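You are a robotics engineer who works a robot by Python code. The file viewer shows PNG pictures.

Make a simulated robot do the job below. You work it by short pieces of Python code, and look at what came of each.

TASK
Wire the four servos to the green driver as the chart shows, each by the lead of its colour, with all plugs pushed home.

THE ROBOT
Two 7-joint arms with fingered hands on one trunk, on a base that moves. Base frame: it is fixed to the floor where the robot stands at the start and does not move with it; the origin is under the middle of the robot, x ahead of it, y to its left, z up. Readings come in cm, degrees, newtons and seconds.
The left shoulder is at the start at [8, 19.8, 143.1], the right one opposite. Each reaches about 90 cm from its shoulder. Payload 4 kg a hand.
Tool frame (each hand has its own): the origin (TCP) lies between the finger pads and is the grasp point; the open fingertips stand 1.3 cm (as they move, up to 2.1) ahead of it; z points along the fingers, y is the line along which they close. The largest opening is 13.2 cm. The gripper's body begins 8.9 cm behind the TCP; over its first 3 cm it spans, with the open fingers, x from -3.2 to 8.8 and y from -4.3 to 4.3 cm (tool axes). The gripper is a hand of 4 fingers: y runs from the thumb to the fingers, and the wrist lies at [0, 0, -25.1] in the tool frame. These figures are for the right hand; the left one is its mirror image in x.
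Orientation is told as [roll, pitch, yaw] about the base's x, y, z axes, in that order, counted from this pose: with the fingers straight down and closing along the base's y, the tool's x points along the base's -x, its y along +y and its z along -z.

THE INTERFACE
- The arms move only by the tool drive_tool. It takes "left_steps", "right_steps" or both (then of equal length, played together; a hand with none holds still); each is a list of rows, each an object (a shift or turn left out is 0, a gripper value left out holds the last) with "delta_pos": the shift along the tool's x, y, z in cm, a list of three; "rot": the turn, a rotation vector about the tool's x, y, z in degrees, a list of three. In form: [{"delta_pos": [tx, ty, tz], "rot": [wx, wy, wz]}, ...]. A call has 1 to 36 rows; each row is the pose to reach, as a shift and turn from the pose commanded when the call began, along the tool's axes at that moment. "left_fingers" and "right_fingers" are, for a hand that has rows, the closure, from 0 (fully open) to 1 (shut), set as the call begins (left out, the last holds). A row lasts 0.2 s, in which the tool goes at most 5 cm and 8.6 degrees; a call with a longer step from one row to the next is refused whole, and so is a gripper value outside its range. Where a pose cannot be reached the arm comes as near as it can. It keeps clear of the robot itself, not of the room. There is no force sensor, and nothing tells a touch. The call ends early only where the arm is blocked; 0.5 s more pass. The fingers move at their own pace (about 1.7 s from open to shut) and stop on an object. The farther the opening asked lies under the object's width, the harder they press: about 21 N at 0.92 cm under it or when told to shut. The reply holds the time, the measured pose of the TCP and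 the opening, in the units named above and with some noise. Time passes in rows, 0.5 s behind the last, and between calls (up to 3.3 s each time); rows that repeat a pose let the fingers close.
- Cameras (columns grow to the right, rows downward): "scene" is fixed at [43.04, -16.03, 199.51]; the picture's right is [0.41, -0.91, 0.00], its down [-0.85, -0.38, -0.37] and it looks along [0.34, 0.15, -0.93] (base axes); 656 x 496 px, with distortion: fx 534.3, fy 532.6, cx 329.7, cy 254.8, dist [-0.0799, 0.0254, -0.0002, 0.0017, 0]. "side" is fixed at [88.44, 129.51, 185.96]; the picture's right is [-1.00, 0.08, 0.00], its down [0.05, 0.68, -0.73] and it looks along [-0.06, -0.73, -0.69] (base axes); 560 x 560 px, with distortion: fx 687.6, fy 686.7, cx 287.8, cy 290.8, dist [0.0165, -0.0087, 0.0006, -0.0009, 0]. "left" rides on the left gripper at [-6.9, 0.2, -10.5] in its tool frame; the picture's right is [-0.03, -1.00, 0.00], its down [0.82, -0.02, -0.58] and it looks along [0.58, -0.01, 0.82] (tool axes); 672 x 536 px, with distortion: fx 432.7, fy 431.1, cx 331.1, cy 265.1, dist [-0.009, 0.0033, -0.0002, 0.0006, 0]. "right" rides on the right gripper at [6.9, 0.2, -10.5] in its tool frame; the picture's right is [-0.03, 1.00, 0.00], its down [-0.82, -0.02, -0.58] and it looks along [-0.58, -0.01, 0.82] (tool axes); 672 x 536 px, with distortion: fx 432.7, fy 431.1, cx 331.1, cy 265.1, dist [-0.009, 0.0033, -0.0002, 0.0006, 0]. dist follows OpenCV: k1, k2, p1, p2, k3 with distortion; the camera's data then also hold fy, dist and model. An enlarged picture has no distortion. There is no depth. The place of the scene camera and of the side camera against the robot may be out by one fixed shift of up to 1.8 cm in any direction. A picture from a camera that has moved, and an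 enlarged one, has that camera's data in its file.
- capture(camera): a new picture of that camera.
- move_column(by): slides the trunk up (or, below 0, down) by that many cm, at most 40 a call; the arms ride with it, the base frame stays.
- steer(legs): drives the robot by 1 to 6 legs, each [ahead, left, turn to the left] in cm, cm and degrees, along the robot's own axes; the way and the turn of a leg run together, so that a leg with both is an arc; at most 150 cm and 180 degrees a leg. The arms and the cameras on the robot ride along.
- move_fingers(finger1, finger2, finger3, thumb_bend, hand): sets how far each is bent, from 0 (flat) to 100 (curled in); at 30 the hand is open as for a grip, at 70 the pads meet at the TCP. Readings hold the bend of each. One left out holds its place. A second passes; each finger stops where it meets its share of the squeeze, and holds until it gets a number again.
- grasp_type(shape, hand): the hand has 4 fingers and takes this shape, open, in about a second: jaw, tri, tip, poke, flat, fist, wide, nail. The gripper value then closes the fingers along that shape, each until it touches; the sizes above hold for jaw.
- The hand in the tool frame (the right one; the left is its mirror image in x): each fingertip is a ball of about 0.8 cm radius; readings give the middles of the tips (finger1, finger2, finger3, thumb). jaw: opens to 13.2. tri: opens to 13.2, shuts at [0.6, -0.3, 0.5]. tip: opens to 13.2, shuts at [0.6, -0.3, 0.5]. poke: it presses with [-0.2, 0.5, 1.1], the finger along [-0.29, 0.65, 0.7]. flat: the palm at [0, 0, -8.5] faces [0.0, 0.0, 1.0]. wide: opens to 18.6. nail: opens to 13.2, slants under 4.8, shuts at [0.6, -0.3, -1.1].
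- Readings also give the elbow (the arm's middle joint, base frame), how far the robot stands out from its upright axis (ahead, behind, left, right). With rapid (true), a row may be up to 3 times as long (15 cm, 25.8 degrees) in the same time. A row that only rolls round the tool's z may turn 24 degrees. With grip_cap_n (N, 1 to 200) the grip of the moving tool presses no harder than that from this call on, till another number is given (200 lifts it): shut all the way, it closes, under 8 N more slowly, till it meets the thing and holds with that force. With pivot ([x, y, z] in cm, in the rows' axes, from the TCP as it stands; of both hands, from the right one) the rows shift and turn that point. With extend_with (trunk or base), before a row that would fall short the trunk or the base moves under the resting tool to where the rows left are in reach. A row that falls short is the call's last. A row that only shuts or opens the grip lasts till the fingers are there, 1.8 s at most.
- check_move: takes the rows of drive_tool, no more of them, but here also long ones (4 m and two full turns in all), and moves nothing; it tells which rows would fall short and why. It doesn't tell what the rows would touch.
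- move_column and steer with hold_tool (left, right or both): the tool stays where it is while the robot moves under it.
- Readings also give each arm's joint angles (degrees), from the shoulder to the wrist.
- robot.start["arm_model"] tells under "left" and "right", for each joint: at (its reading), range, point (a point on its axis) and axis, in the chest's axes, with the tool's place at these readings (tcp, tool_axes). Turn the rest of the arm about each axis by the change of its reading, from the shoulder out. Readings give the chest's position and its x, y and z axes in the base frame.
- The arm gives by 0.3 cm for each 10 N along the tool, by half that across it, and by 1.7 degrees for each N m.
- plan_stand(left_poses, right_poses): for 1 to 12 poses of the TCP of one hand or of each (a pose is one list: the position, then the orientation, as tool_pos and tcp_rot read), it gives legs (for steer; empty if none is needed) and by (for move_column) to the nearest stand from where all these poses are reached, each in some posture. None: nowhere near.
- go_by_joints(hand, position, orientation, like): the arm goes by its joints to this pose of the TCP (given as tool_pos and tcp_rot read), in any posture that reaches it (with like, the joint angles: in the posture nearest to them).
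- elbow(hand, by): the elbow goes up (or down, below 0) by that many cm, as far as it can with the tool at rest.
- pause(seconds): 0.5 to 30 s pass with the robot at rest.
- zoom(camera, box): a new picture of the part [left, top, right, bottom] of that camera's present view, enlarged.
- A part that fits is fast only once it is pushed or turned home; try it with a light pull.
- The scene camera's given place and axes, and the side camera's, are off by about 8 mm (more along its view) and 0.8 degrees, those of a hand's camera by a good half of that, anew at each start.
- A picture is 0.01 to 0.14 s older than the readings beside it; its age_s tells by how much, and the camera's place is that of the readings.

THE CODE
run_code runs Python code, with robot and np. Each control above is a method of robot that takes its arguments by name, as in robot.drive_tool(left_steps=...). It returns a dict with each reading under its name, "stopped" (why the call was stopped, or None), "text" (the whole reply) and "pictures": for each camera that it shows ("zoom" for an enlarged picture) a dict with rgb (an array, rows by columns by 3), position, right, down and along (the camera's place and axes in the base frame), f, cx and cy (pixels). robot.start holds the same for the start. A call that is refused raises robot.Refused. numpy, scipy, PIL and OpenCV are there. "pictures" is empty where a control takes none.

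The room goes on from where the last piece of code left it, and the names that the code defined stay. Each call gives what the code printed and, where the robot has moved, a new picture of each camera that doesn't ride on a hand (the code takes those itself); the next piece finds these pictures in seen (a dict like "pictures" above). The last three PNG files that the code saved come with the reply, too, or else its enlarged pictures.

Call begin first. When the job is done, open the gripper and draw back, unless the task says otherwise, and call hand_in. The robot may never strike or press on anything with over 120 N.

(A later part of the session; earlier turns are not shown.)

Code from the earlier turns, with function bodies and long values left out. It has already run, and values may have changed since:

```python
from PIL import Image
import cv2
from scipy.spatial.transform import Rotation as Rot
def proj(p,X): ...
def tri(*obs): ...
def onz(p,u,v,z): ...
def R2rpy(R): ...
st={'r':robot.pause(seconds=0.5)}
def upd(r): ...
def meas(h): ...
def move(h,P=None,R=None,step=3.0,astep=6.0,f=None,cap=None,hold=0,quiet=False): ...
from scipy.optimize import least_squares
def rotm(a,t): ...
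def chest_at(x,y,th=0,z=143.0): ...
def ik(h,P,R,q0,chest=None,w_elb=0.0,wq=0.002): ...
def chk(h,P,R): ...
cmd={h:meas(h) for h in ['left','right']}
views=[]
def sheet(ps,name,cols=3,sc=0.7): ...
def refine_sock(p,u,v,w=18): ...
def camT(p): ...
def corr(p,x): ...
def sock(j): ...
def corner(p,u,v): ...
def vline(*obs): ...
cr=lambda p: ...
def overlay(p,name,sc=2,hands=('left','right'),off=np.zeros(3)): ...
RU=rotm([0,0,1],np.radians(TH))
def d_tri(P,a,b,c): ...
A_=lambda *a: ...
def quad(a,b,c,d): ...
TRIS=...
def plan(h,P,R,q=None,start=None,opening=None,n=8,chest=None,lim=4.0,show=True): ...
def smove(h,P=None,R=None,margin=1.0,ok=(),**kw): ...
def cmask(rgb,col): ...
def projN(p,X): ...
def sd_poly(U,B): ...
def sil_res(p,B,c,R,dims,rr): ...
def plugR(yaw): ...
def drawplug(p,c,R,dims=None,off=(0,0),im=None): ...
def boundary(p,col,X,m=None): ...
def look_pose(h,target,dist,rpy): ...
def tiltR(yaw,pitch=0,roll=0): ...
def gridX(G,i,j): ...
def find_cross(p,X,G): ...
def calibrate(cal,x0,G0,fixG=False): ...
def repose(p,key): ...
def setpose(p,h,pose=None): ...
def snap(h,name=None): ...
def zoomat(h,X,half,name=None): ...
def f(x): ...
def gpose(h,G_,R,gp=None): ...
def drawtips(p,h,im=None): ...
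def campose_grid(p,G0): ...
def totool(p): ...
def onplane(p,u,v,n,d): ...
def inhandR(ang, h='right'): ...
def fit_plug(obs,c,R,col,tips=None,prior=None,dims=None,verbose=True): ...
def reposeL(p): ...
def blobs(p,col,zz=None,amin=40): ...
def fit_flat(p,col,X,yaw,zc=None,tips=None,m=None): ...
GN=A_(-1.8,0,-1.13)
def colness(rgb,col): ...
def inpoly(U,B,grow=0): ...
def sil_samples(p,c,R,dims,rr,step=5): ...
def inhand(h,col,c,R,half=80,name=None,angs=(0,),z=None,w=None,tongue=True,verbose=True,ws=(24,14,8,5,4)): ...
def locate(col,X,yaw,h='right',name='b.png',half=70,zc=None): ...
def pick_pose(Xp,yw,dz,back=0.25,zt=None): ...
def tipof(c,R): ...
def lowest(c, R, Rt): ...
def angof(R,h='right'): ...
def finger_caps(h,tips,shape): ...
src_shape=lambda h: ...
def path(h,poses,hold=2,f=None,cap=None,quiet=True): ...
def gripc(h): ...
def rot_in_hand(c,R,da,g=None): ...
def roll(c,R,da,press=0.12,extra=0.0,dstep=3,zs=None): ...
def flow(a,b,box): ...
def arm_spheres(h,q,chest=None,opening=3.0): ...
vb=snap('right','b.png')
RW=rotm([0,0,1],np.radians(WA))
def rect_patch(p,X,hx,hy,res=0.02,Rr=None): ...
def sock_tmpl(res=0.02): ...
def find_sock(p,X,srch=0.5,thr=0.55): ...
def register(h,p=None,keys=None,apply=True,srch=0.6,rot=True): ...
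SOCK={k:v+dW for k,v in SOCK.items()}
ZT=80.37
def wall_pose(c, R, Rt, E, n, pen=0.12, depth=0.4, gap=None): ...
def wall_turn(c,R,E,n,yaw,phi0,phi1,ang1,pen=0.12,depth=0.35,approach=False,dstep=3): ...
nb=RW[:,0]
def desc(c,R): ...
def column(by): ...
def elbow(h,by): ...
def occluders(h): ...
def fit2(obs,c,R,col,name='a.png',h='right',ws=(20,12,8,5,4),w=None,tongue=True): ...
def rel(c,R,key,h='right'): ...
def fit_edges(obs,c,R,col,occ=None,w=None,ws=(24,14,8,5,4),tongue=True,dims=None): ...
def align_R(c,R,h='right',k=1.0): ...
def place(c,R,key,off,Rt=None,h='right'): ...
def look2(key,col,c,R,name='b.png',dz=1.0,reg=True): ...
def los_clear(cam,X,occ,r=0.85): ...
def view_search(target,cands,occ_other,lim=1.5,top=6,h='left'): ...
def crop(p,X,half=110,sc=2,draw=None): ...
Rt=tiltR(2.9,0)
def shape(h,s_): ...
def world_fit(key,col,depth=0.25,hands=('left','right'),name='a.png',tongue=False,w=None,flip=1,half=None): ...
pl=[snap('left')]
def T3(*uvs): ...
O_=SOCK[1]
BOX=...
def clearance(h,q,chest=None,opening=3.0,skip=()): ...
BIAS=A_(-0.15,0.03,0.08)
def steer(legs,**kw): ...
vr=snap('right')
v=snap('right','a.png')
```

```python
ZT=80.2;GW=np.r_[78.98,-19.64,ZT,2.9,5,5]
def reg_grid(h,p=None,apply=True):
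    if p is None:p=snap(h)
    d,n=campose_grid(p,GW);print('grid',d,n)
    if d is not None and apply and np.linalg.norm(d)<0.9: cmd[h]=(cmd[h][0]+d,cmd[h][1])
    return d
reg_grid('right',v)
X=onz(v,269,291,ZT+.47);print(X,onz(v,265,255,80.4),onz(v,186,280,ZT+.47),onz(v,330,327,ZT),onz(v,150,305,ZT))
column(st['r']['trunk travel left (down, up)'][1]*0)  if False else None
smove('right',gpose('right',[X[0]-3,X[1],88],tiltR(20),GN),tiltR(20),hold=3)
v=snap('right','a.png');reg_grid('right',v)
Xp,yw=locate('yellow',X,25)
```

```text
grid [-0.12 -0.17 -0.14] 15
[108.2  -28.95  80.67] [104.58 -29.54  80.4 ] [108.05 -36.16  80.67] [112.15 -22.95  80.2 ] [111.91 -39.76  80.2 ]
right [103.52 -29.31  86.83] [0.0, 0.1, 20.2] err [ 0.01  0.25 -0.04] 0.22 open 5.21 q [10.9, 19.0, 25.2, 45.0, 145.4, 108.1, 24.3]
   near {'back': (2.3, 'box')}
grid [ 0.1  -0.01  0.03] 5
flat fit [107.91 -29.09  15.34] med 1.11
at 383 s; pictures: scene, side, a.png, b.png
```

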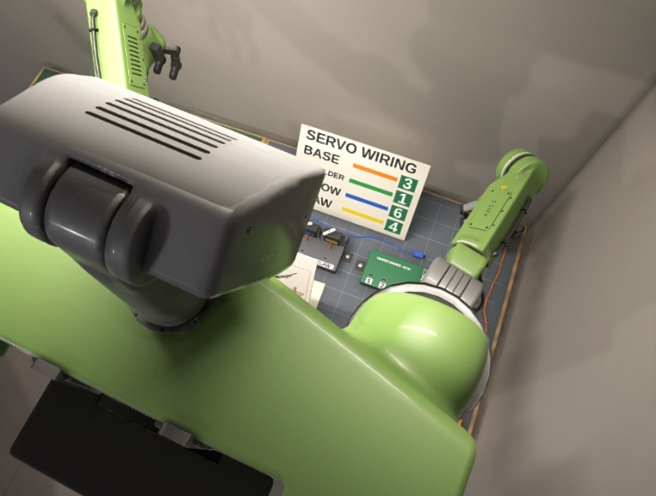

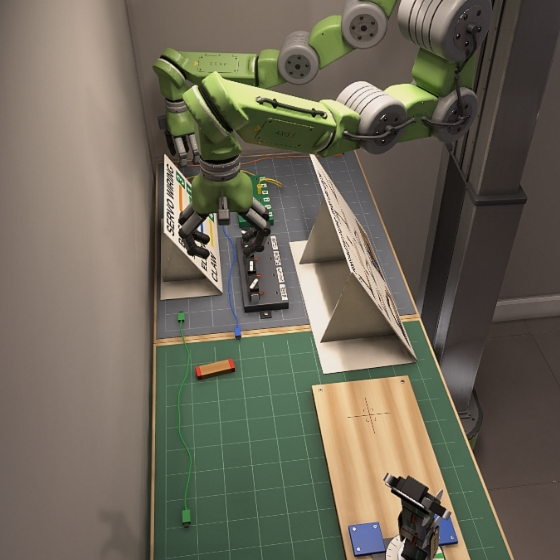

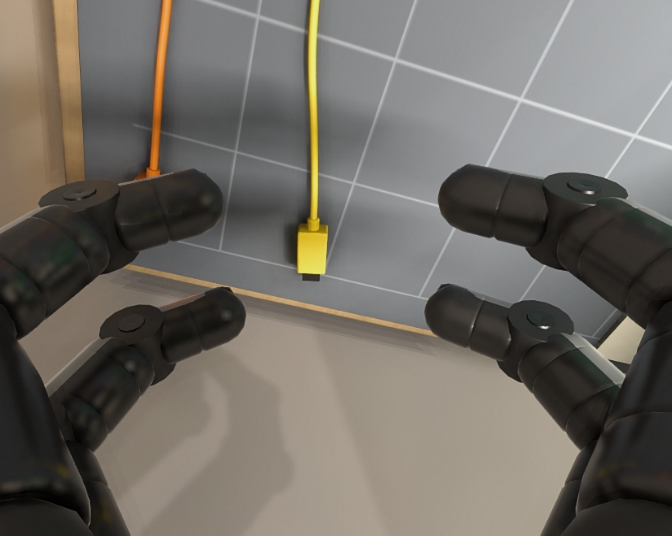

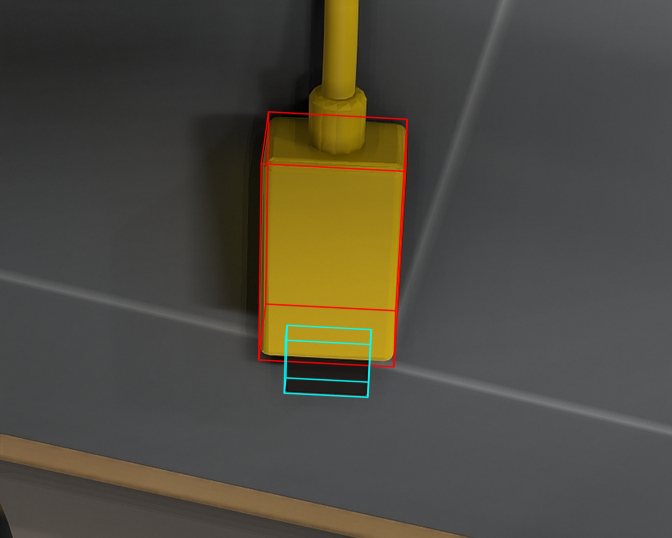

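```python
print([onz(v,*uv,ZT) for uv in[(140,272),(240,297),(425,335),(55,0),(66,180)]])
WALLC=A_(112.7,-40.6,0)
def clearance(h,q,chest=None,opening=3.0,skip=()):
    sp=arm_spheres(h,q,chest,opening);P=np.array([s_[0] for s_ in sp]);r_=np.array([s_[1] for s_ in sp]);nm=[s_[2] for s_ in sp];out={}
    for k,ts in TRIS.items(): out[k]=np.min([d_tri(P,*t) for t in ts],0)-r_
    L=(P-O_)@RW
    for k,(lo,hi) in BOX.items(): out[k]=np.linalg.norm(np.maximum(0,np.maximum(lo-L,L-hi)),axis=1)-r_
    Q=(P-WALLC)@RW
    out['back']=-Q[:,0]-r_;out['rwall']=Q[:,1]-r_
    out['table']=np.hypot(np.maximum(0,P[:,2]-80.2),np.maximum(0,-Q[:,0]-57))-r_
    return {k:(float(v.min()),nm[v.argmin()]) for k,v in out.items() if k not in skip}
move('right',cmd['right'][0]+[0,0,3]);column(-3)
plan('right',*pick_pose(Xp,yw,0,0.5),opening=2.3);chk('right',*pick_pose(Xp,yw,0,0.5))
```

```text
[array([112.09, -36.57,  80.2 ]), array([112.06, -31.62,  80.2 ]), array([111.42, -21.63,  80.2 ]), array([101.3 , -40.17,  80.2 ]), array([108.12, -39.93,  80.2 ])]
right [103.44 -29.47  90.05] [-0.1, -0.1, 20.1] err [-0.17  0.1   0.15] 0.17 open 5.21 q [10.9, 16.5, 30.2, 47.4, 141.9, 115.0, 20.8]
chest [46.37, 0.02, 139.01] [-79.6, 4.4] [array([-0.09,  0.07, -0.31]), array([-0.3 ,  0.14, -0.36])]
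plan right ikerr 0.00 [ 11.  34.   9.  33. 153.  91.  37.] {'back': (1.1, 'box', np.float64(1.0)), 'table': (-0.2, 'finger', np.float64(1.0))}
every row is in reach
right fingertips at the last pose, as now bent (base frame): [[102.9, -26.7, 80.2], [106.3, -25.7, 80.2], [108.1, -32.3, 80.2], [104.7, -33.2, 80.2]]
at 385 s; pictures: scene, side
```

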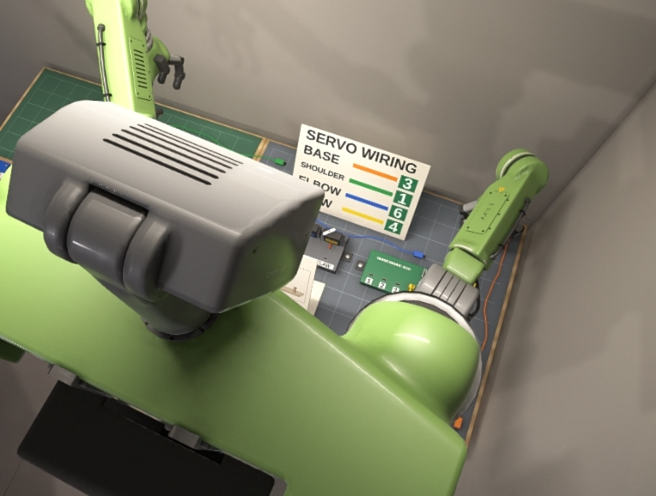

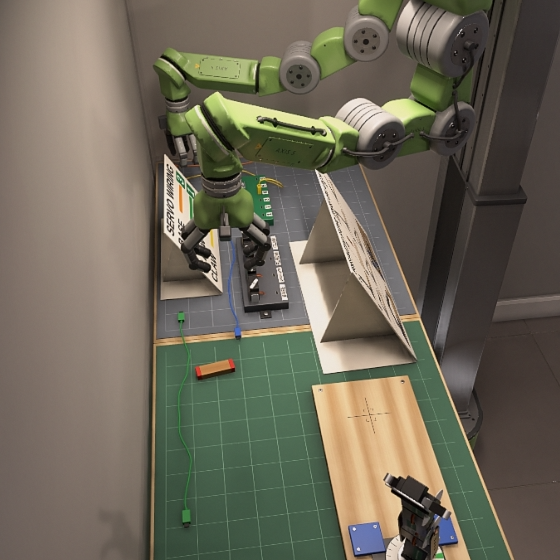

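```python
def near(h,lim=4): 
    r=st['r'];return {k:(round(v[0],1),v[1]) for k,v in clearance(h,r[h+'_joint angles'],opening=r[h+'_opening']).items() if v[0]<lim}
def column(by):
    t0=st['r']['trunk travel left (down, up)'][1];r=upd(robot.move_column(by=by));r=upd(robot.pause(seconds=1));d=t0-r['trunk travel left (down, up)'][1]
    for h in cmd: cmd[h]=(cmd[h][0]+[0,0,d],cmd[h][1])
    print('chest',r['chest position'],r['trunk travel left (down, up)'],[(meas(h)[0]-cmd[h][0]) for h in cmd])
print(near('left',8))
for h in cmd: cmd[h]=(cmd[h][0]-[0,0,0.3],cmd[h][1])
reg_grid('right')
def pick(col,Xp,yw,back=0.45,ok=(),margin=0.8,zt=None,lift=2.4,hover=2.2):
    zc=(ZT if zt is None else zt)+0.47
    smove('right',*pick_pose(Xp,yw,hover,back,zt),f=0.82,hold=5,ok=('table',)+ok,margin=margin,step=2)
    Xp,yw=locate(col,Xp,yw,zc=zc)
    move('right',*pick_pose(Xp,yw,1.2,back,zt),hold=1,quiet=True)
    move('right',*pick_pose(Xp,yw,0,back,zt),step=0.5,hold=2)
    move('right',f=0.96,cap=5,hold=10,quiet=True);print(st['r']['right_fingertips'])
    move('right',cmd['right'][0]+[0,0,lift],step=0.8,hold=2,quiet=True)
    return inhand('right',col,GN+[-back,0,0.2],inhandR(180),name='a.png',angs=(-6,0,6))[:2]
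ch,Rh=pick('yellow',Xp,yw);v=snap('right','c.png')
```

```text
{}
grid [-0.07  0.02 -0.06] 5
right [105.59 -29.48  81.86] [-0.1, -0.1, 15.3] err [-0.15  0.21 -0.03] 0.15 open 2.32 q [10.6, 28.9, 15.7, 37.8, 149.7, 98.7, 33.7]
   near {'back': (1.3, 'box'), 'table': (2.2, 'finger')}
flat fit [107.93 -29.07  15.2 ] med 1.66
right [105.75 -29.61  79.86] [-0.2, -0.2, 15.2] err [-0.01  0.05  0.17] 0.28 open 2.42 q [10.6, 33.2, 10.4, 33.9, 152.5, 92.2, 36.5]
[[1.77, 0.81, -1.29], [-1.81, 1.27, -1.17], [-1.77, -1.18, -1.21], [1.74, -1.09, -1.21]]
score 0.89 rel grip [ 0.35  0.01 -0.28] centre [-2.16  0.07 -0.83] ang -0.3 side 0.1 twist -0.2 tip [-3.91  0.08 -0.84]
at 392 s; pictures: scene, side, b.png, a.png, c.png
```

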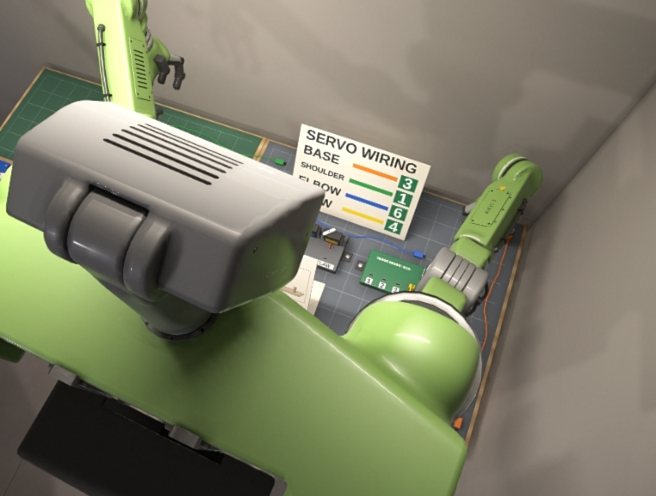

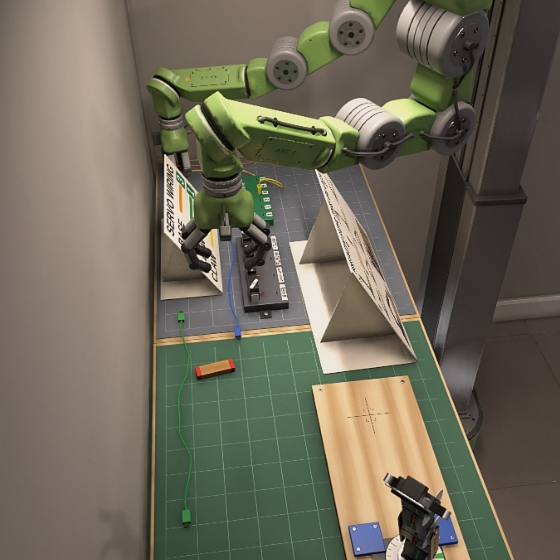

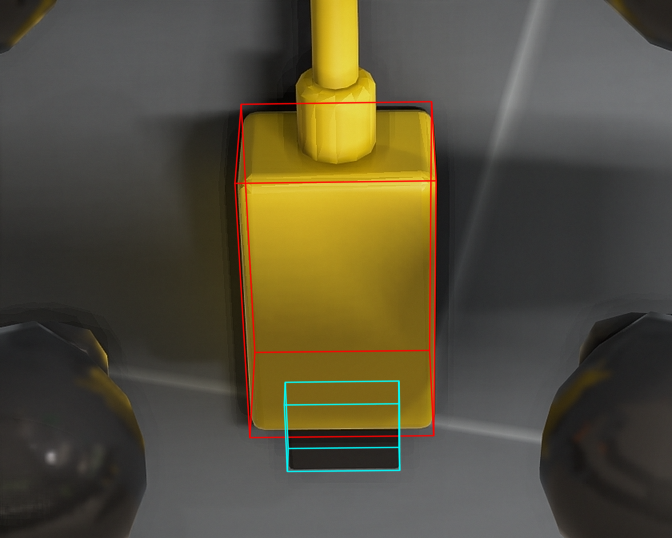

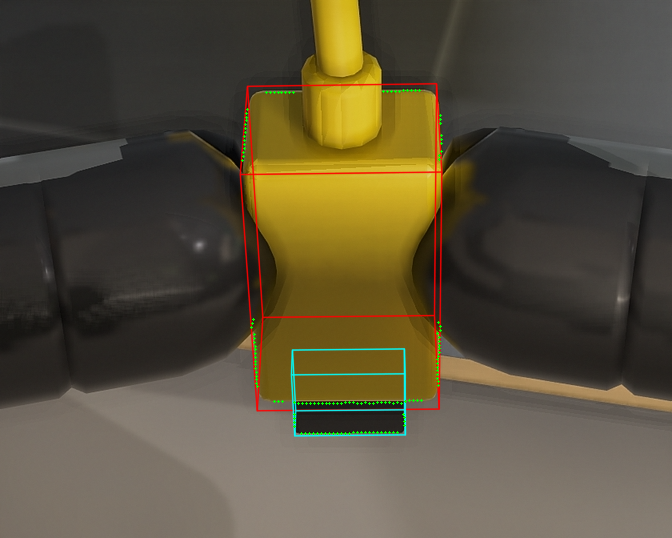

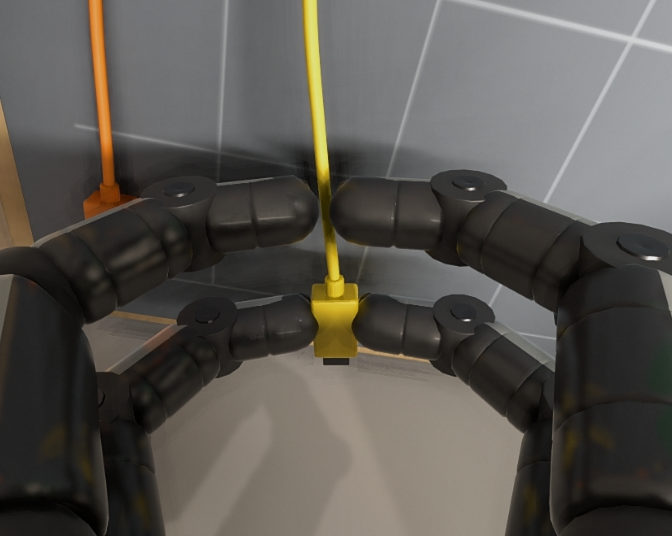

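```python
smove('right',gpose('right',[102,-28,90],tiltR(15),GN),tiltR(15),ok=('back',))
smove('right',gpose('right',[93,-27,97],tiltR(40),GN),tiltR(40))
column(st['r']['trunk travel left (down, up)'][1])
steer([[-13,6,0]])
smove('right',gpose('right',[82,-16,95],tiltR(110,10),GN),tiltR(110,10))
smove('right',gpose('right',[84,-12,92],tiltR(182.9,35),GN),tiltR(182.9,35))
Rt=tiltR(182.9,52);smove('right',gpose('right',[87,-11,89],Rt,GN),Rt,hold=3)
v=snap('right','c.png');register('right',v)
ch,Rh,im,z=inhand('right','yellow',ch,Rh,name='a.png');print(near('left',8))
```

```text
right [100.2  -28.35  88.92] [0.1, 0.1, 14.8] err [-0.06  0.12  0.05] 0.25 open 0.84 q [10.5, 6.5, 37.1, 55.9, 137.1, 123.6, 21.6]
right [ 91.38 -27.96  95.96] [0.0, -0.3, 39.9] err [-0.24  0.2   0.09] 0.32 open 0.84 q [12.4, -20.3, 64.5, 66.7, 123.7, 143.5, -19.0]
chest [46.26, 0.08, 143.08] [-84.0, 0.0] [array([-0.11,  0.09, -0.05]), array([0.01, 0.21, 0.04])]
base [33.13, 5.93, 0.0] L [78.58, 48.0, 115.26] R [78.61, -22.05, 100.25] [0.1, 0.1, 40.1] chest [33.23, 5.91, 143.06]
right [ 82.6  -17.77  94.22] [0.1, 10.0, 109.7] err [-0.07  0.08  0.02] 0.33 open 0.84 q [-0.3, -17.2, 60.2, 57.3, 129.9, 119.4, -61.4]
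right [ 85.94 -11.71  92.06] [0.4, 34.9, -176.9] err [-0.18  0.18 -0.05] 0.34 open 0.84 q [-2.8, -32.9, 51.6, 75.4, 160.5, 69.4, -109.1]
Traceback (most recent call last):
  File "code80", line 7, in <module>
    Rt=tiltR(182.9,52);smove('right',gpose('right',[87,-11,89],Rt,GN),Rt,hold=3)
                       ~~~~~^^^^^^^^^^^^^^^^^^^^^^^^^^^^^^^^^^^^^^^^^^^^^^^^^^^^
  File "code19", line 57, in smove
    if bad or em>0.5: raise RuntimeError(f'unsafe {bad} ikerr {em:.2f} q {q.round(0)}')
                      ^^^^^^^^^^^^^^^^^^^^^^^^^^^^^^^^^^^^^^^^^^^^^^^^^^^^^^^^^^^^^^^^^
RuntimeError: unsafe {} ikerr 0.53 q [ -6.  -4. -12. 105. 163.  44. -95.]
at 410 s; pictures: scene, side
```

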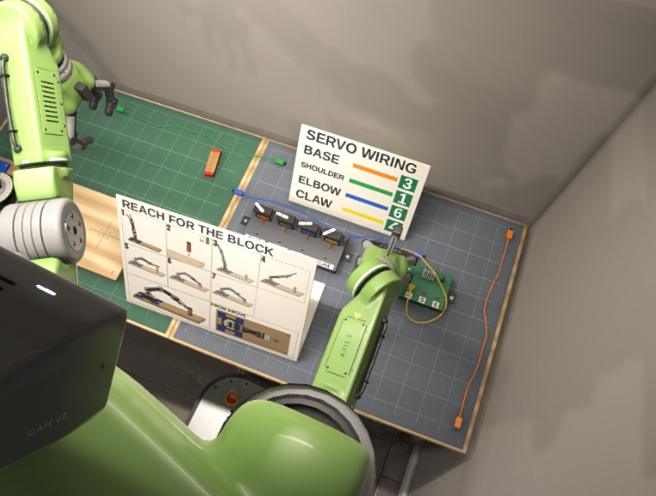

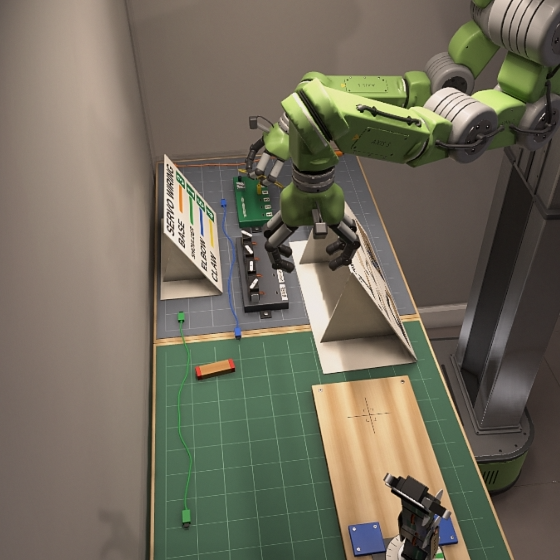

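```python
q0=np.array(st['r']['right_joint angles'])
for bx,by in[(33,0),(28,0),(25,0),(28,-3)]:
    out=[]
    for G_,ph in[([91.5,-10.5,84],55),([90.3,-10.5,84],55),([84,-9.3,84],62),([84,-9.3,84],70),([84,-9.3,90],62),([84.8,-25.3,84],62)]:
        Rt=tiltR(182.9,ph);q,e=ik('right',gpose('right',G_,Rt,GN),Rt,[-10,-15,25,70,150,30,-80],chest_at(bx+.3,by));c=clearance('right',q,chest_at(bx+.3,by),1)
        out.append('%s e%.1f card%.0f'%(q.round(0).astype(int).tolist(),e,c['card'][0]))
    print(bx,by,*out,sep='\n   ')
```

```text
33
   0
   [-15, -8, 19, 64, 148, 26, -66] e0.0 card6
   [-15, -11, 20, 66, 147, 27, -65] e0.0 card5
   [-23, -17, 9, 79, 116, 24, -30] e0.0 card5
   [-24, -13, 1, 78, 78, 23, 8] e0.0 card5
   [-23, -26, 20, 87, 131, 31, -51] e0.0 card5
   [16, -38, 72, 20, 118, -21, -27] e0.0 card20
28
   0
   [-13, 3, 16, 55, 150, 23, -68] e0.0 card6
   [-13, 0, 17, 57, 150, 24, -68] e0.0 card5
   [-19, -8, 9, 72, 123, 21, -37] e0.0 card5
   [-20, -4, -2, 72, 78, 18, 9] e0.0 card5
   [-19, -18, 22, 79, 138, 29, -58] e0.0 card5
   [13, -26, 68, 12, 122, -18, -31] e0.0 card20
25
   0
   [-12, 10, 12, 48, 151, 21, -67] e0.0 card6
   [-12, 7, 14, 51, 151, 22, -68] e0.0 card5
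   [-17, -3, 7, 67, 125, 19, -39] e0.0 card5
   [-18, 2, -3, 68, 75, 17, 12] e0.0 card5
   [-17, -13, 22, 74, 141, 28, -61] e0.0 card5
   [12, -17, 63, 8, 124, -17, -33] e0.0 card20
28
   -3
   [-17, 5, 13, 55, 141, 26, -58] e0.0 card6
   [-18, 2, 14, 57, 141, 27, -58] e0.0 card5
   [-24, -6, 8, 70, 115, 26, -29] e0.0 card5
   [-25, -3, 0, 69, 79, 24, 7] e0.0 card5
   [-24, -16, 20, 78, 130, 33, -50] e0.0 card5
   [7, -27, 66, 16, 130, -13, -39] e0.0 card20
at 410 s; pictures: none, as the robot has not moved
```

```python
move('right',cmd['right'][0]+[1,3,4],quiet=True)
steer([[-5,-6,0]])
Rt=tiltR(182.9,55);smove('right',gpose('right',[87,-11,89],Rt,GN),Rt,hold=3)
v=snap('right','c.png');register('right',v)
ch,Rh,im,z=inhand('right','yellow',ch,Rh,name='a.png');print(near('left',8))
```

```text
base [28.17, 0.01, 0.0] L [73.39, 42.14, 115.24] R [81.79, -14.76, 96.19] [0.3, 35.0, -177.2] chest [28.16, 0.09, 143.1]
right [ 88.84 -10.73  89.81] [0.0, 55.1, -177.4] err [-0.12  0.17 -0.02] 0.32 open 0.84 q [-13.9, -17.3, 34.0, 65.6, 152.3, 33.6, -75.2]
register right [(1, 0.72), (3, 0.94)] shift [ 0.18  0.09 -0.02 -0.   -0.22] res px 0.1125
score 0.96 rel grip [ 0.31  0.02 -0.25] centre [-2.13  0.08 -0.87] ang -3.2 side -0.4 twist -0.6 tip [-3.88  0.07 -0.97]
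{}
at 417 s; pictures: scene, side, c.png, a.png
```

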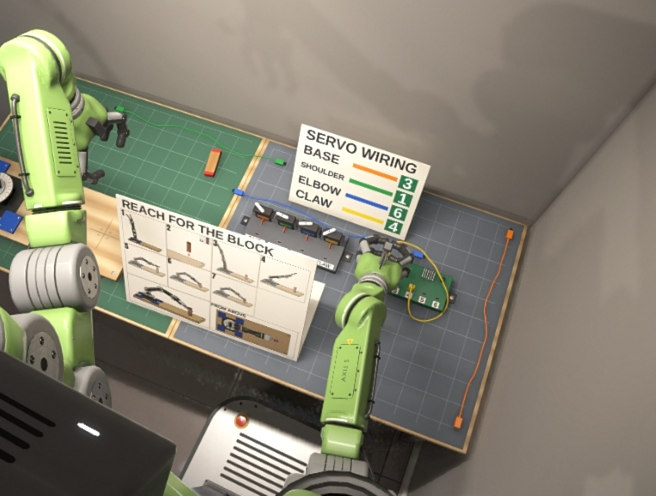

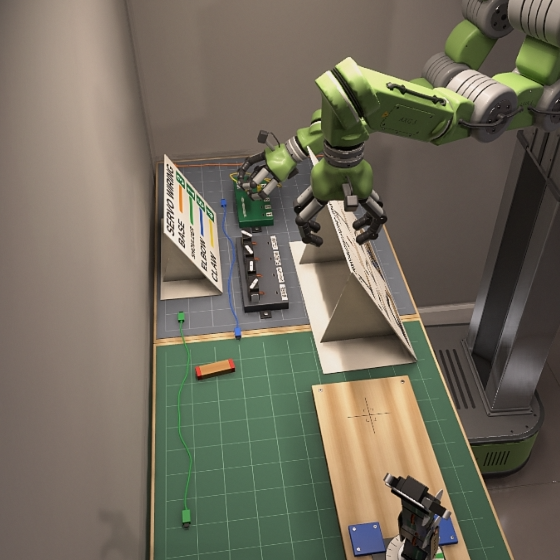

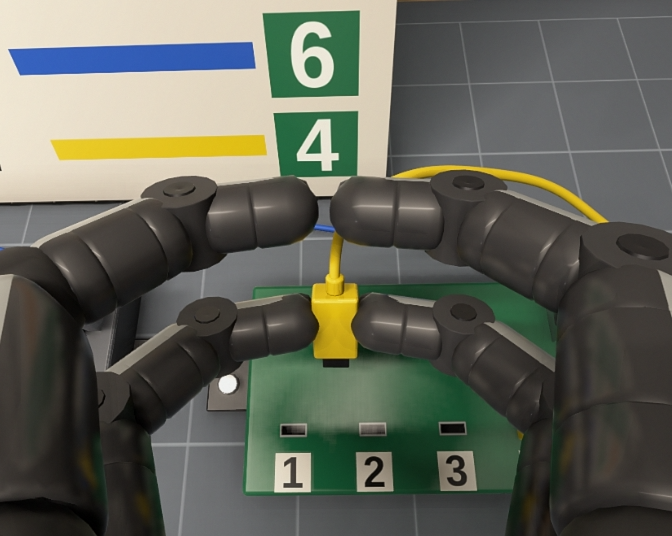

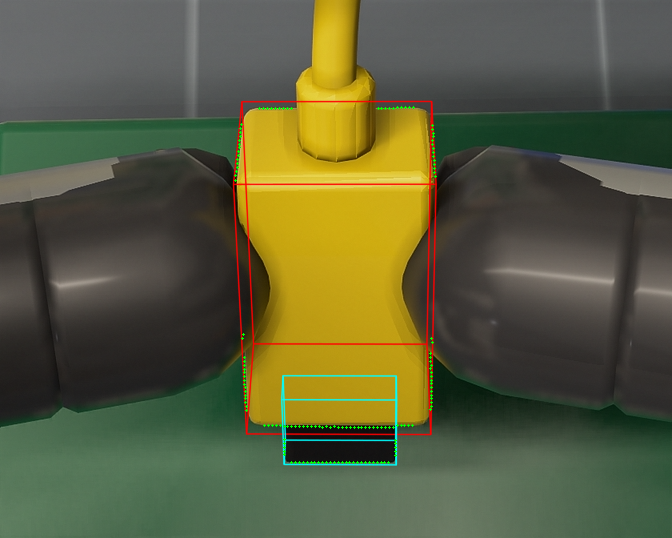

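```python
Eb=SOCK[1]+RW[:,0]*6.04-RW[:,1]*1.5
c2,R2=wall_turn(ch,Rh,Eb,nb,182.9,55,55,30,approach=True,pen=0.1)
move('right',cmd['right'][0]+[0.4,0,0],quiet=True);move('right',cmd['right'][0]+[0,0,2.5],step=1.5,quiet=True,hold=2)
ch,Rh,im,z=inhand('right','yellow',c2,R2,angs=(-8,-4,0,4,8),name='a.png',tongue=False);v=snap('right','c.png');print(st['r']['right_fingertips'])
```

```text
right [ 91.86 -10.35  85.03] err [-0.19 -0.03  0.08]
score 0.94 rel grip [ 0.16  0.06 -0.22] centre [-1.87  0.06 -0.69] ang 23.1 side 0.0 twist -0.3 tip [-3.48  0.06 -0.01]
[[1.79, 1.07, -1.12], [-1.79, 1.17, -0.96], [-1.82, -1.16, -0.96], [1.84, -1.08, -1.04]]
at 424 s; pictures: scene, side, a.png, c.png
```

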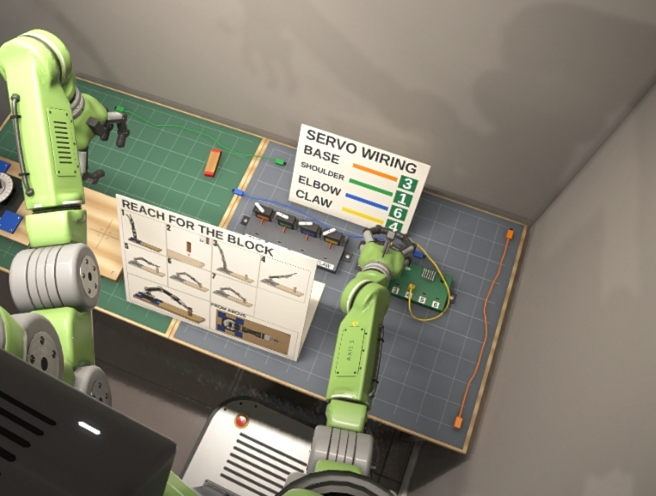

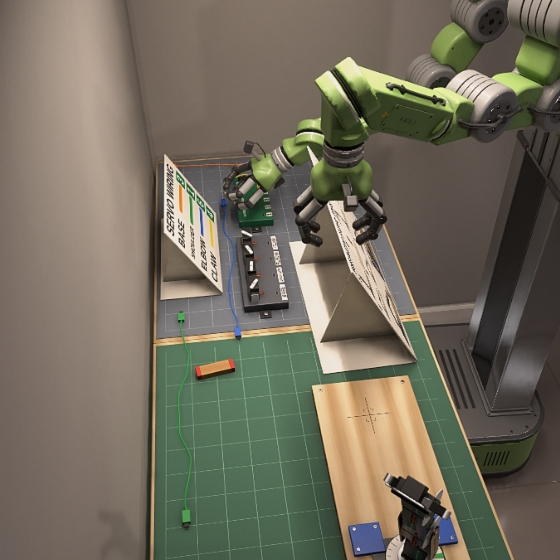

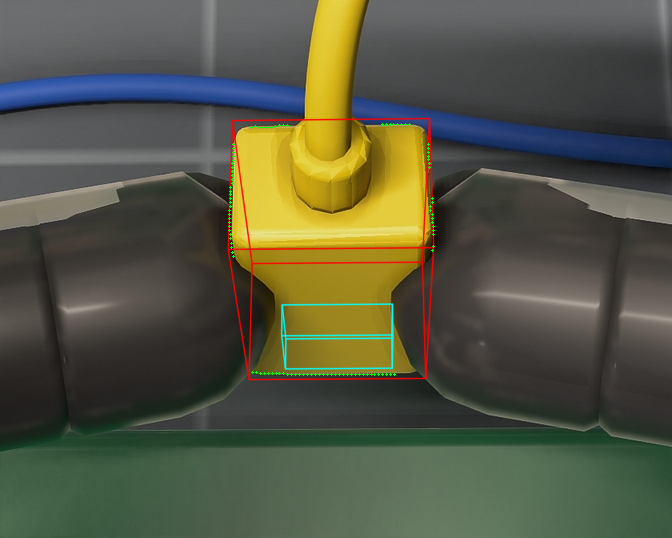

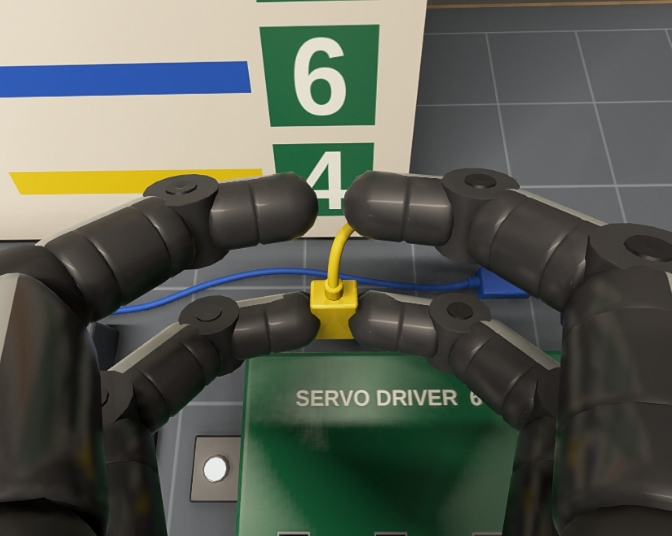

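```python
Rt=align_R(ch,Rh);print(R2rpy(Rt))
P,_=place(ch,Rh,1,[0,0,2.0],Rt);plan('right',P,Rt);chk('right',P,Rt)
smove('right',P,Rt,hold=2,ok=('driver',),astep=3,step=1.5)
register('right')
move('right',*place(ch,Rh,1,[0,0,0.6],Rt),hold=3,step=0.7);print(near('right'))
v=snap('right','c.png');register('right',v)
ch,Rh,im,z=inhand('right','yellow',ch,Rh,name='a.png',tongue=False);rel(ch,Rh,1)
zs_=zoomat('side',SOCK[1]+[0.3,1.4,2],30,'b.png')
```

```text
[  -0.05   66.88 -176.86]
plan right ikerr 0.00 [-19. -11.   9.  75. 111.  19. -25.] {'servos': (3.8, 'finger', np.float64(0.12)), 'driver': (3.1, 'finger', np.float64(0.88))}
every row is in reach
right fingertips at the last pose, as now bent (base frame): [[84.9, -10.3, 89.8], [83.6, -10.5, 86.4], [83.4, -8.1, 86.4], [84.8, -8.1, 89.8]]
right [85.11 -9.21 87.7 ] [-0.1, 66.9, -176.6] err [-0.3  -0.06  0.11] 0.31 open 0.55 q [-19.3, -12.8, 10.7, 75.5, 111.6, 18.8, -25.6]
register: too few [(1, array([-0.07,  0.1 ]))]
right [85.06 -9.19 86.18] [-0.1, 66.9, -176.6] err [-0.35 -0.04 -0.01] 0.31 open 0.58 q [-19.5, -9.4, 6.0, 74.5, 104.0, 17.9, -17.1]
{'plate': (3.8, 'finger'), 'driver': (1.8, 'finger')}
register: too few [(1, array([-0.11,  0.02]))]
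score 0.87 rel grip [ 0.24  0.09 -0.24] centre [-1.93  0.11 -0.65] ang 22.0 side 2.5 twist -0.7 tip [-3.55  0.18  0.01]
tip-socket [-0.017, -0.117, 0.528] lean x -1.1 y -2.4 yaw -0.4
at 427 s; pictures: scene, side, c.png, a.png, b.png
```

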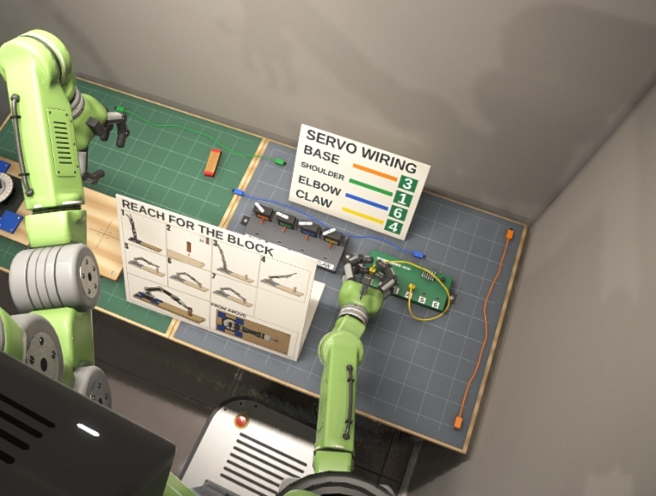

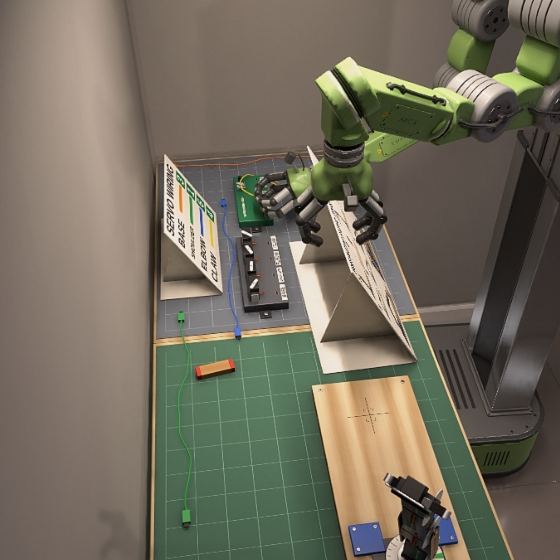

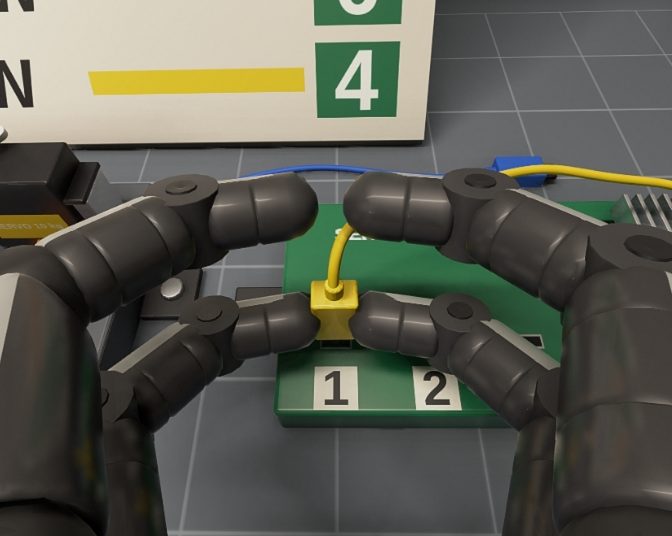

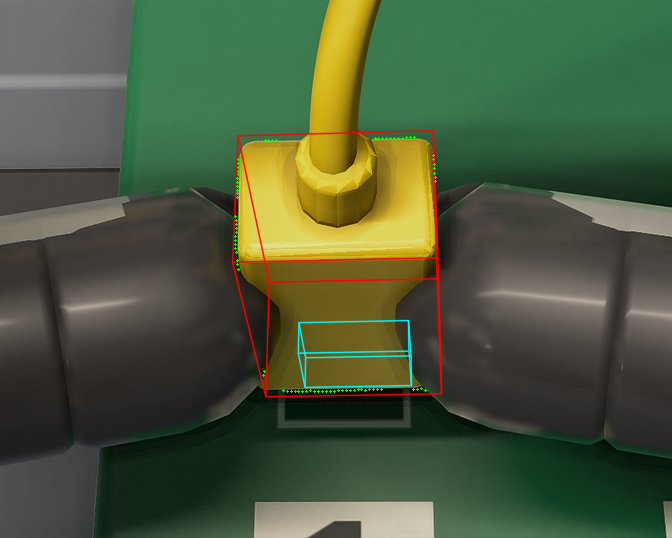

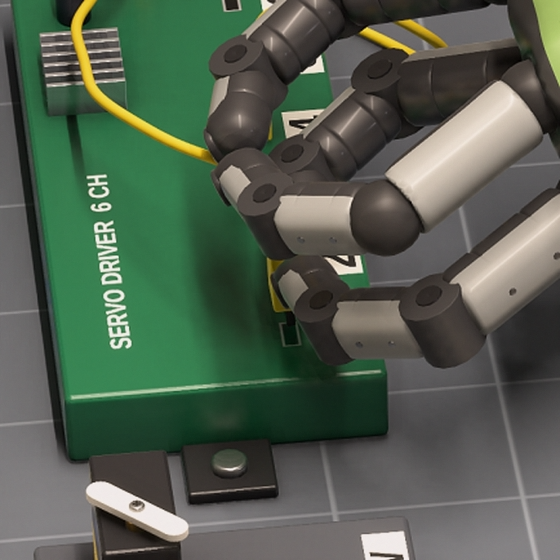

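```python
LM={}
def shifted(p,d):
    q=dict(p);q['position']=p['position']+d;return q
def add_lm(name,p,X,hx,hy):
    im,ins=rect_patch(p,X,hx,hy);LM[name]=(X.copy(),np.log(im.mean(2)+20).astype(np.float32),hx,hy);return im
def find_lm(p,name,srch=0.5,thr=0.8):
    X,T,hx,hy=LM[name];im,ins=rect_patch(p,X,hx+srch,hy+srch)
    if im is None or ins<0.9: return None
    g=np.log(im.mean(2)+20).astype(np.float32);r_=cv2.matchTemplate(g,T,cv2.TM_CCOEFF_NORMED);i,j=np.unravel_index(r_.argmax(),r_.shape)
    if r_[i,j]<thr or not(0<i<r_.shape[0]-1 and 0<j<r_.shape[1]-1): return None
    sp=lambda a,b,c:0.5*(a-c)/(a-2*b+c)
    da=(i+sp(*r_[i-1:i+2,j])-(r_.shape[0]-1)/2)*0.02;db=(j+sp(*r_[i,j-1:j+2])-(r_.shape[1]-1)/2)*0.02
    return proj(p,X+da*RW[:,0]+db*RW[:,1]),r_[i,j],(da,db)
def regcam(p,srch=0.5,rot=0.15,tr=0.15,keys=None,verbose=True,sthr=0.75,px=0.25):
    ob=[]
    for k in SOCK:
        if keys and k not in keys: continue
        r_=find_sock(p,SOCK[k],srch,sthr)
        if r_ is not None: ob.append((k,SOCK[k],r_))
    for k in LM:
        if keys and k not in keys: continue
        r_=find_lm(p,k,srch)
        if r_ is not None: ob.append((k,LM[k][0],r_))
    if len(ob)<1: print('register: nothing');return None
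    piv=np.mean([o[1] for o in ob],0);px=px*p['f']/432
    def mv(x):
        Q=Rot.from_rotvec(x[3:6],degrees=True).as_matrix();return Q,piv+x[:3]-Q@piv
    def cam(x):
        Q,t=mv(x);q=dict(p);q['position']=Q@p['position']+t
        for k in('right','down','along'): q[k]=Q@p[k]
        return q
    s=least_squares(lambda x:np.concatenate([(proj(cam(x),X)-r_[0])/px for k,X,r_ in ob]+[x[:3]/tr,x[3:]/rot]),np.zeros(6),loss='soft_l1',f_scale=2)
    if verbose: print('reg',[o[0] for o in ob],'shift',s.x,'res %.1f'%np.abs(s.fun[:-6]).max())
    return cam(s.x),mv(s.x),s.x
def register(h,p=None,apply=True,srch=0.5,**kw):
    if p is None:p=snap(h)
    r_=regcam(p,srch,**kw)
    if r_ is None: return None
    if apply: Q,t=r_[1];cmd[h]=(Q@cmd[h][0]+t,Q@cmd[h][1])
    return r_[2]
ref=regcam(setpose(views[1],'right',views[1]['cmd']),keys=[1,2,3,4,5,6],rot=0.4,tr=0.4)[0]
ims=[add_lm('L%d'%j,ref,SOCK[j]-RW[:,0]*1.45,0.84,0.84).astype(np.uint8) for j in range(1,7)]
ims.append(cv2.resize(add_lm('txt',ref,SOCK[2]+RW[:,0]*4.45+RW[:,1]*0.8,0.6,1.6).astype(np.uint8),(85,85)))
ims.append(cv2.resize(add_lm('txt2',ref,SOCK[3]+RW[:,0]*4.45+RW[:,1]*0.0,0.6,1.3).astype(np.uint8),(85,85)))
sheet(ims,'c.png',8,1.5)
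for p in[vb,setpose(views[0],'right',views[0]['cmd']),setpose(views[3],'right',views[3]['cmd'])]: regcam(p)
v=snap('right');register('right',v)
WP=A_(2,2,2,4,.1,4)
def inhand(h,col,c,R,half=80,name=None,angs=(0,),z=None,w=None,tongue=True,verbose=True,ws=(24,14,8,5,4),square=True):
    t,Rt=cmd[h]
    if z is None: z=zoomat(h,t+Rt@c,half)
    zt=totool(z);tips=[np.array(t) for t in st['r'][h+'_fingertips']];occ=finger_caps(h,tips,None)
    sx=1 if h=='right' else -1;g=np.mean([t for t in tips if t[0]*sx<0],0);best=None
    if square: R=inhandR(180-angof(R)) if R[1,1]>0 else R
    for a in angs:
        Q=rotm([0,1,0],-sx*np.radians(a));r_=fit_edges([zt],g+Q@(c-g),Q@R,col,occ,w=WP if w is None else w,tongue=tongue,ws=ws)
        if best is None or r_[2]>best[2]: best=r_
    c,R,sc,data=best
    if verbose: print('score %.2f'%sc,'rel grip',R.T@(c-g),end=' ');desc(c,R)
    im=drawplug(zt,c,R)
    for d in data:
        for b in d[3]: cv2.circle(im,tuple(b.round().astype(int).tolist()),1,(255,0,255),-1)
    if name: Image.fromarray(im).save(name)
    return c,R,im,z
ch,Rh,im,z=inhand('right','yellow',ch,Rh,name='a.png',tongue=False);rel(ch,Rh,1)
SIDE_OFF=A_(-0.3,-1.4,-1.2)
zs_=shifted(zoomat('side',SOCK[1]-SIDE_OFF+[2,0,0.5],46),SIDE_OFF);r_=regcam(zs_,srch=1.4,tr=1.5,rot=0.5,px=0.1)
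t,Rt=cmd['right'];Image.fromarray(crop(r_[0] if r_ else zs_,SOCK[1],60,7,drawplug(r_[0] if r_ else zs_,t+Rt@ch,Rt@Rh))).save('b.png')
```

```text
reg [1, 2, 3, 4, 5, 6] shift [-0.08 -0.03  0.02  0.07  0.   -0.01] res 0.3
reg [1, 2, 3, 4, 'L1', 'L2', 'L3', 'L4', 'txt2'] shift [ 0.12  0.17 -0.06 -0.09  0.01 -0.12] res 0.8
reg [1, 2, 3, 4, 5, 6, 'L1', 'L2', 'L3', 'L4', 'L5', 'L6', 'txt', 'txt2'] shift [-0.01 -0.02 -0.05  0.05  0.01 -0.05] res 0.6
reg [1, 2, 3, 4, 5, 6, 'L1', 'L2', 'L3', 'L4', 'L5', 'L6', 'txt', 'txt2'] shift [-0.06  0.04  0.04  0.01 -0.05 -0.13] res 0.4
reg ['L1'] shift [ 0.01 -0.02  0.    0.    0.   -0.  ] res 0.0
score 0.90 rel grip [ 0.16  0.07 -0.2 ] centre [-1.87  0.07 -0.71] ang 22.3 side 0.0 twist 0.2 tip [-3.49  0.07 -0.05]
tip-socket [-0.036, -0.033, 0.606] lean x -0.8 y -0.0 yaw 0.4
reg [1, 'CLAW'] shift [ 0.21 -0.    0.94 -0.28 -0.01 -0.4 ] res 0.3
at 427 s; pictures: c.png, a.png, b.png
```

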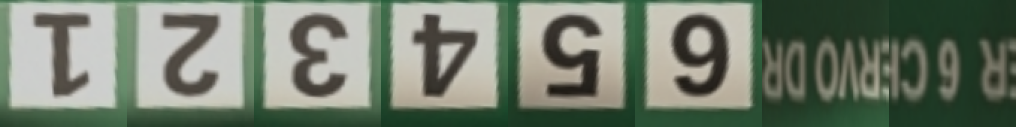

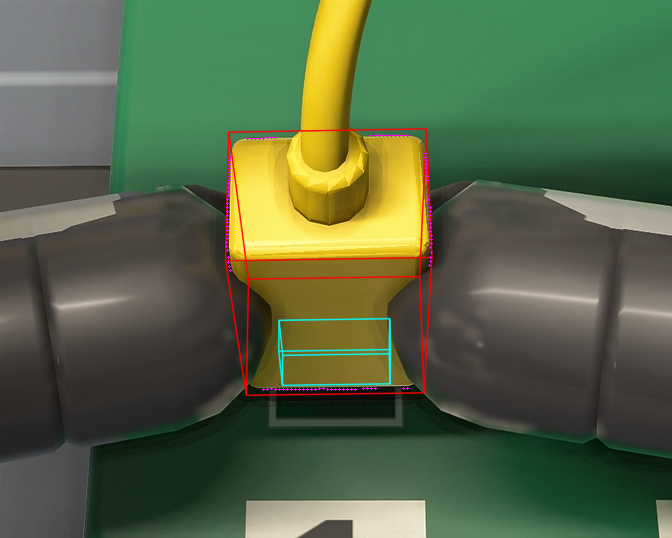

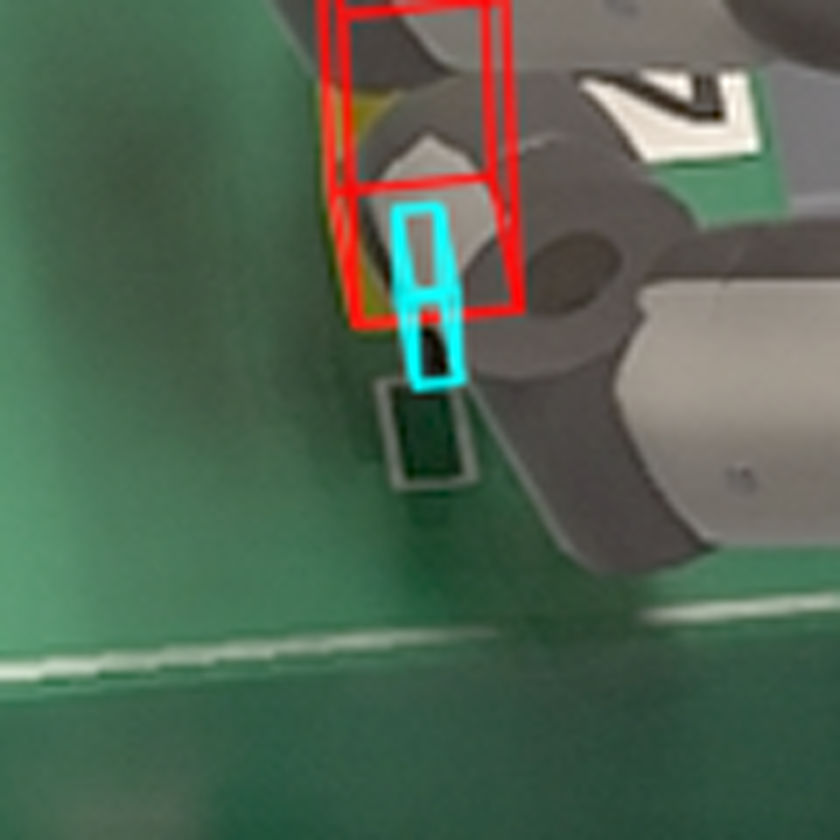

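```python
SD=r_[1]
def side(key,half=46):
    z=shifted(zoomat('side',SOCK[key]-SIDE_OFF+[1,0,0.5],half),SIDE_OFF);Q,t=SD
    z['position']=Q@z['position']+t
    for k in('right','down','along'): z[k]=Q@z[k]
    return z
move('right',*place(ch,Rh,1,[-0.02,0,0.2]),hold=5,step=0.3,f=0.96,cap=14,quiet=True)
ims=[];imr=[]
register('right');ch,Rh,im,z=inhand('right','yellow',ch,Rh,tongue=False);tp=rel(ch,Rh,1);ims.append(crop(side(1),SOCK[1],40,5));imr.append(cv2.resize(im[60:476,128:544],(400,400)))
P0,_=place(ch,Rh,1,[-0.02,0,0])
for d in(0.15,0.45):
    move('right',P0-[0,0,d],hold=2,step=0.12,quiet=True)
    register('right',apply=False);c_,R_,im,z=inhand('right','yellow',ch,Rh,tongue=False);rel(c_,R_,1);ims.append(crop(side(1),SOCK[1],40,5));imr.append(cv2.resize(im[60:476,128:544],(400,400)))
sheet(ims+imr,'a.png',3,1)
```

```text
reg ['L1'] shift [ 0.04  0.01  0.01  0.    0.   -0.  ] res 0.0
score 0.94 rel grip [ 0.17  0.11 -0.22] centre [-1.86  0.07 -0.74] ang 22.5 side 0.0 twist 0.1 tip [-3.48  0.07 -0.07]
tip-socket [0.004, 0.014, 0.234] lean x -0.6 y 0.0 yaw 0.4
reg [3, 'L1'] shift [-0.01  0.03  0.16 -0.04 -0.01  0.12] res 0.4
score 0.94 rel grip [ 0.18  0.09 -0.29] centre [-1.85  0.07 -0.74] ang 22.2 side 0.1 twist 0.2 tip [-3.47  0.07 -0.08]
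tip-socket [-0.033, -0.003, -0.139] lean x -1.0 y -0.1 yaw 0.5
reg [3, 'L1'] shift [ 0.03  0.01  0.4  -0.06 -0.02  0.16] res 0.5
score 0.93 rel grip [ 0.16  0.09 -0.28] centre [-1.84  0.07 -0.77] ang 21.1 side 0.1 twist 0.2 tip [-3.47  0.08 -0.14]
tip-socket [-0.083, -0.009, -0.42] lean x -2.0 y -0.1 yaw 0.5
at 432 s; pictures: scene, side, a.png
```

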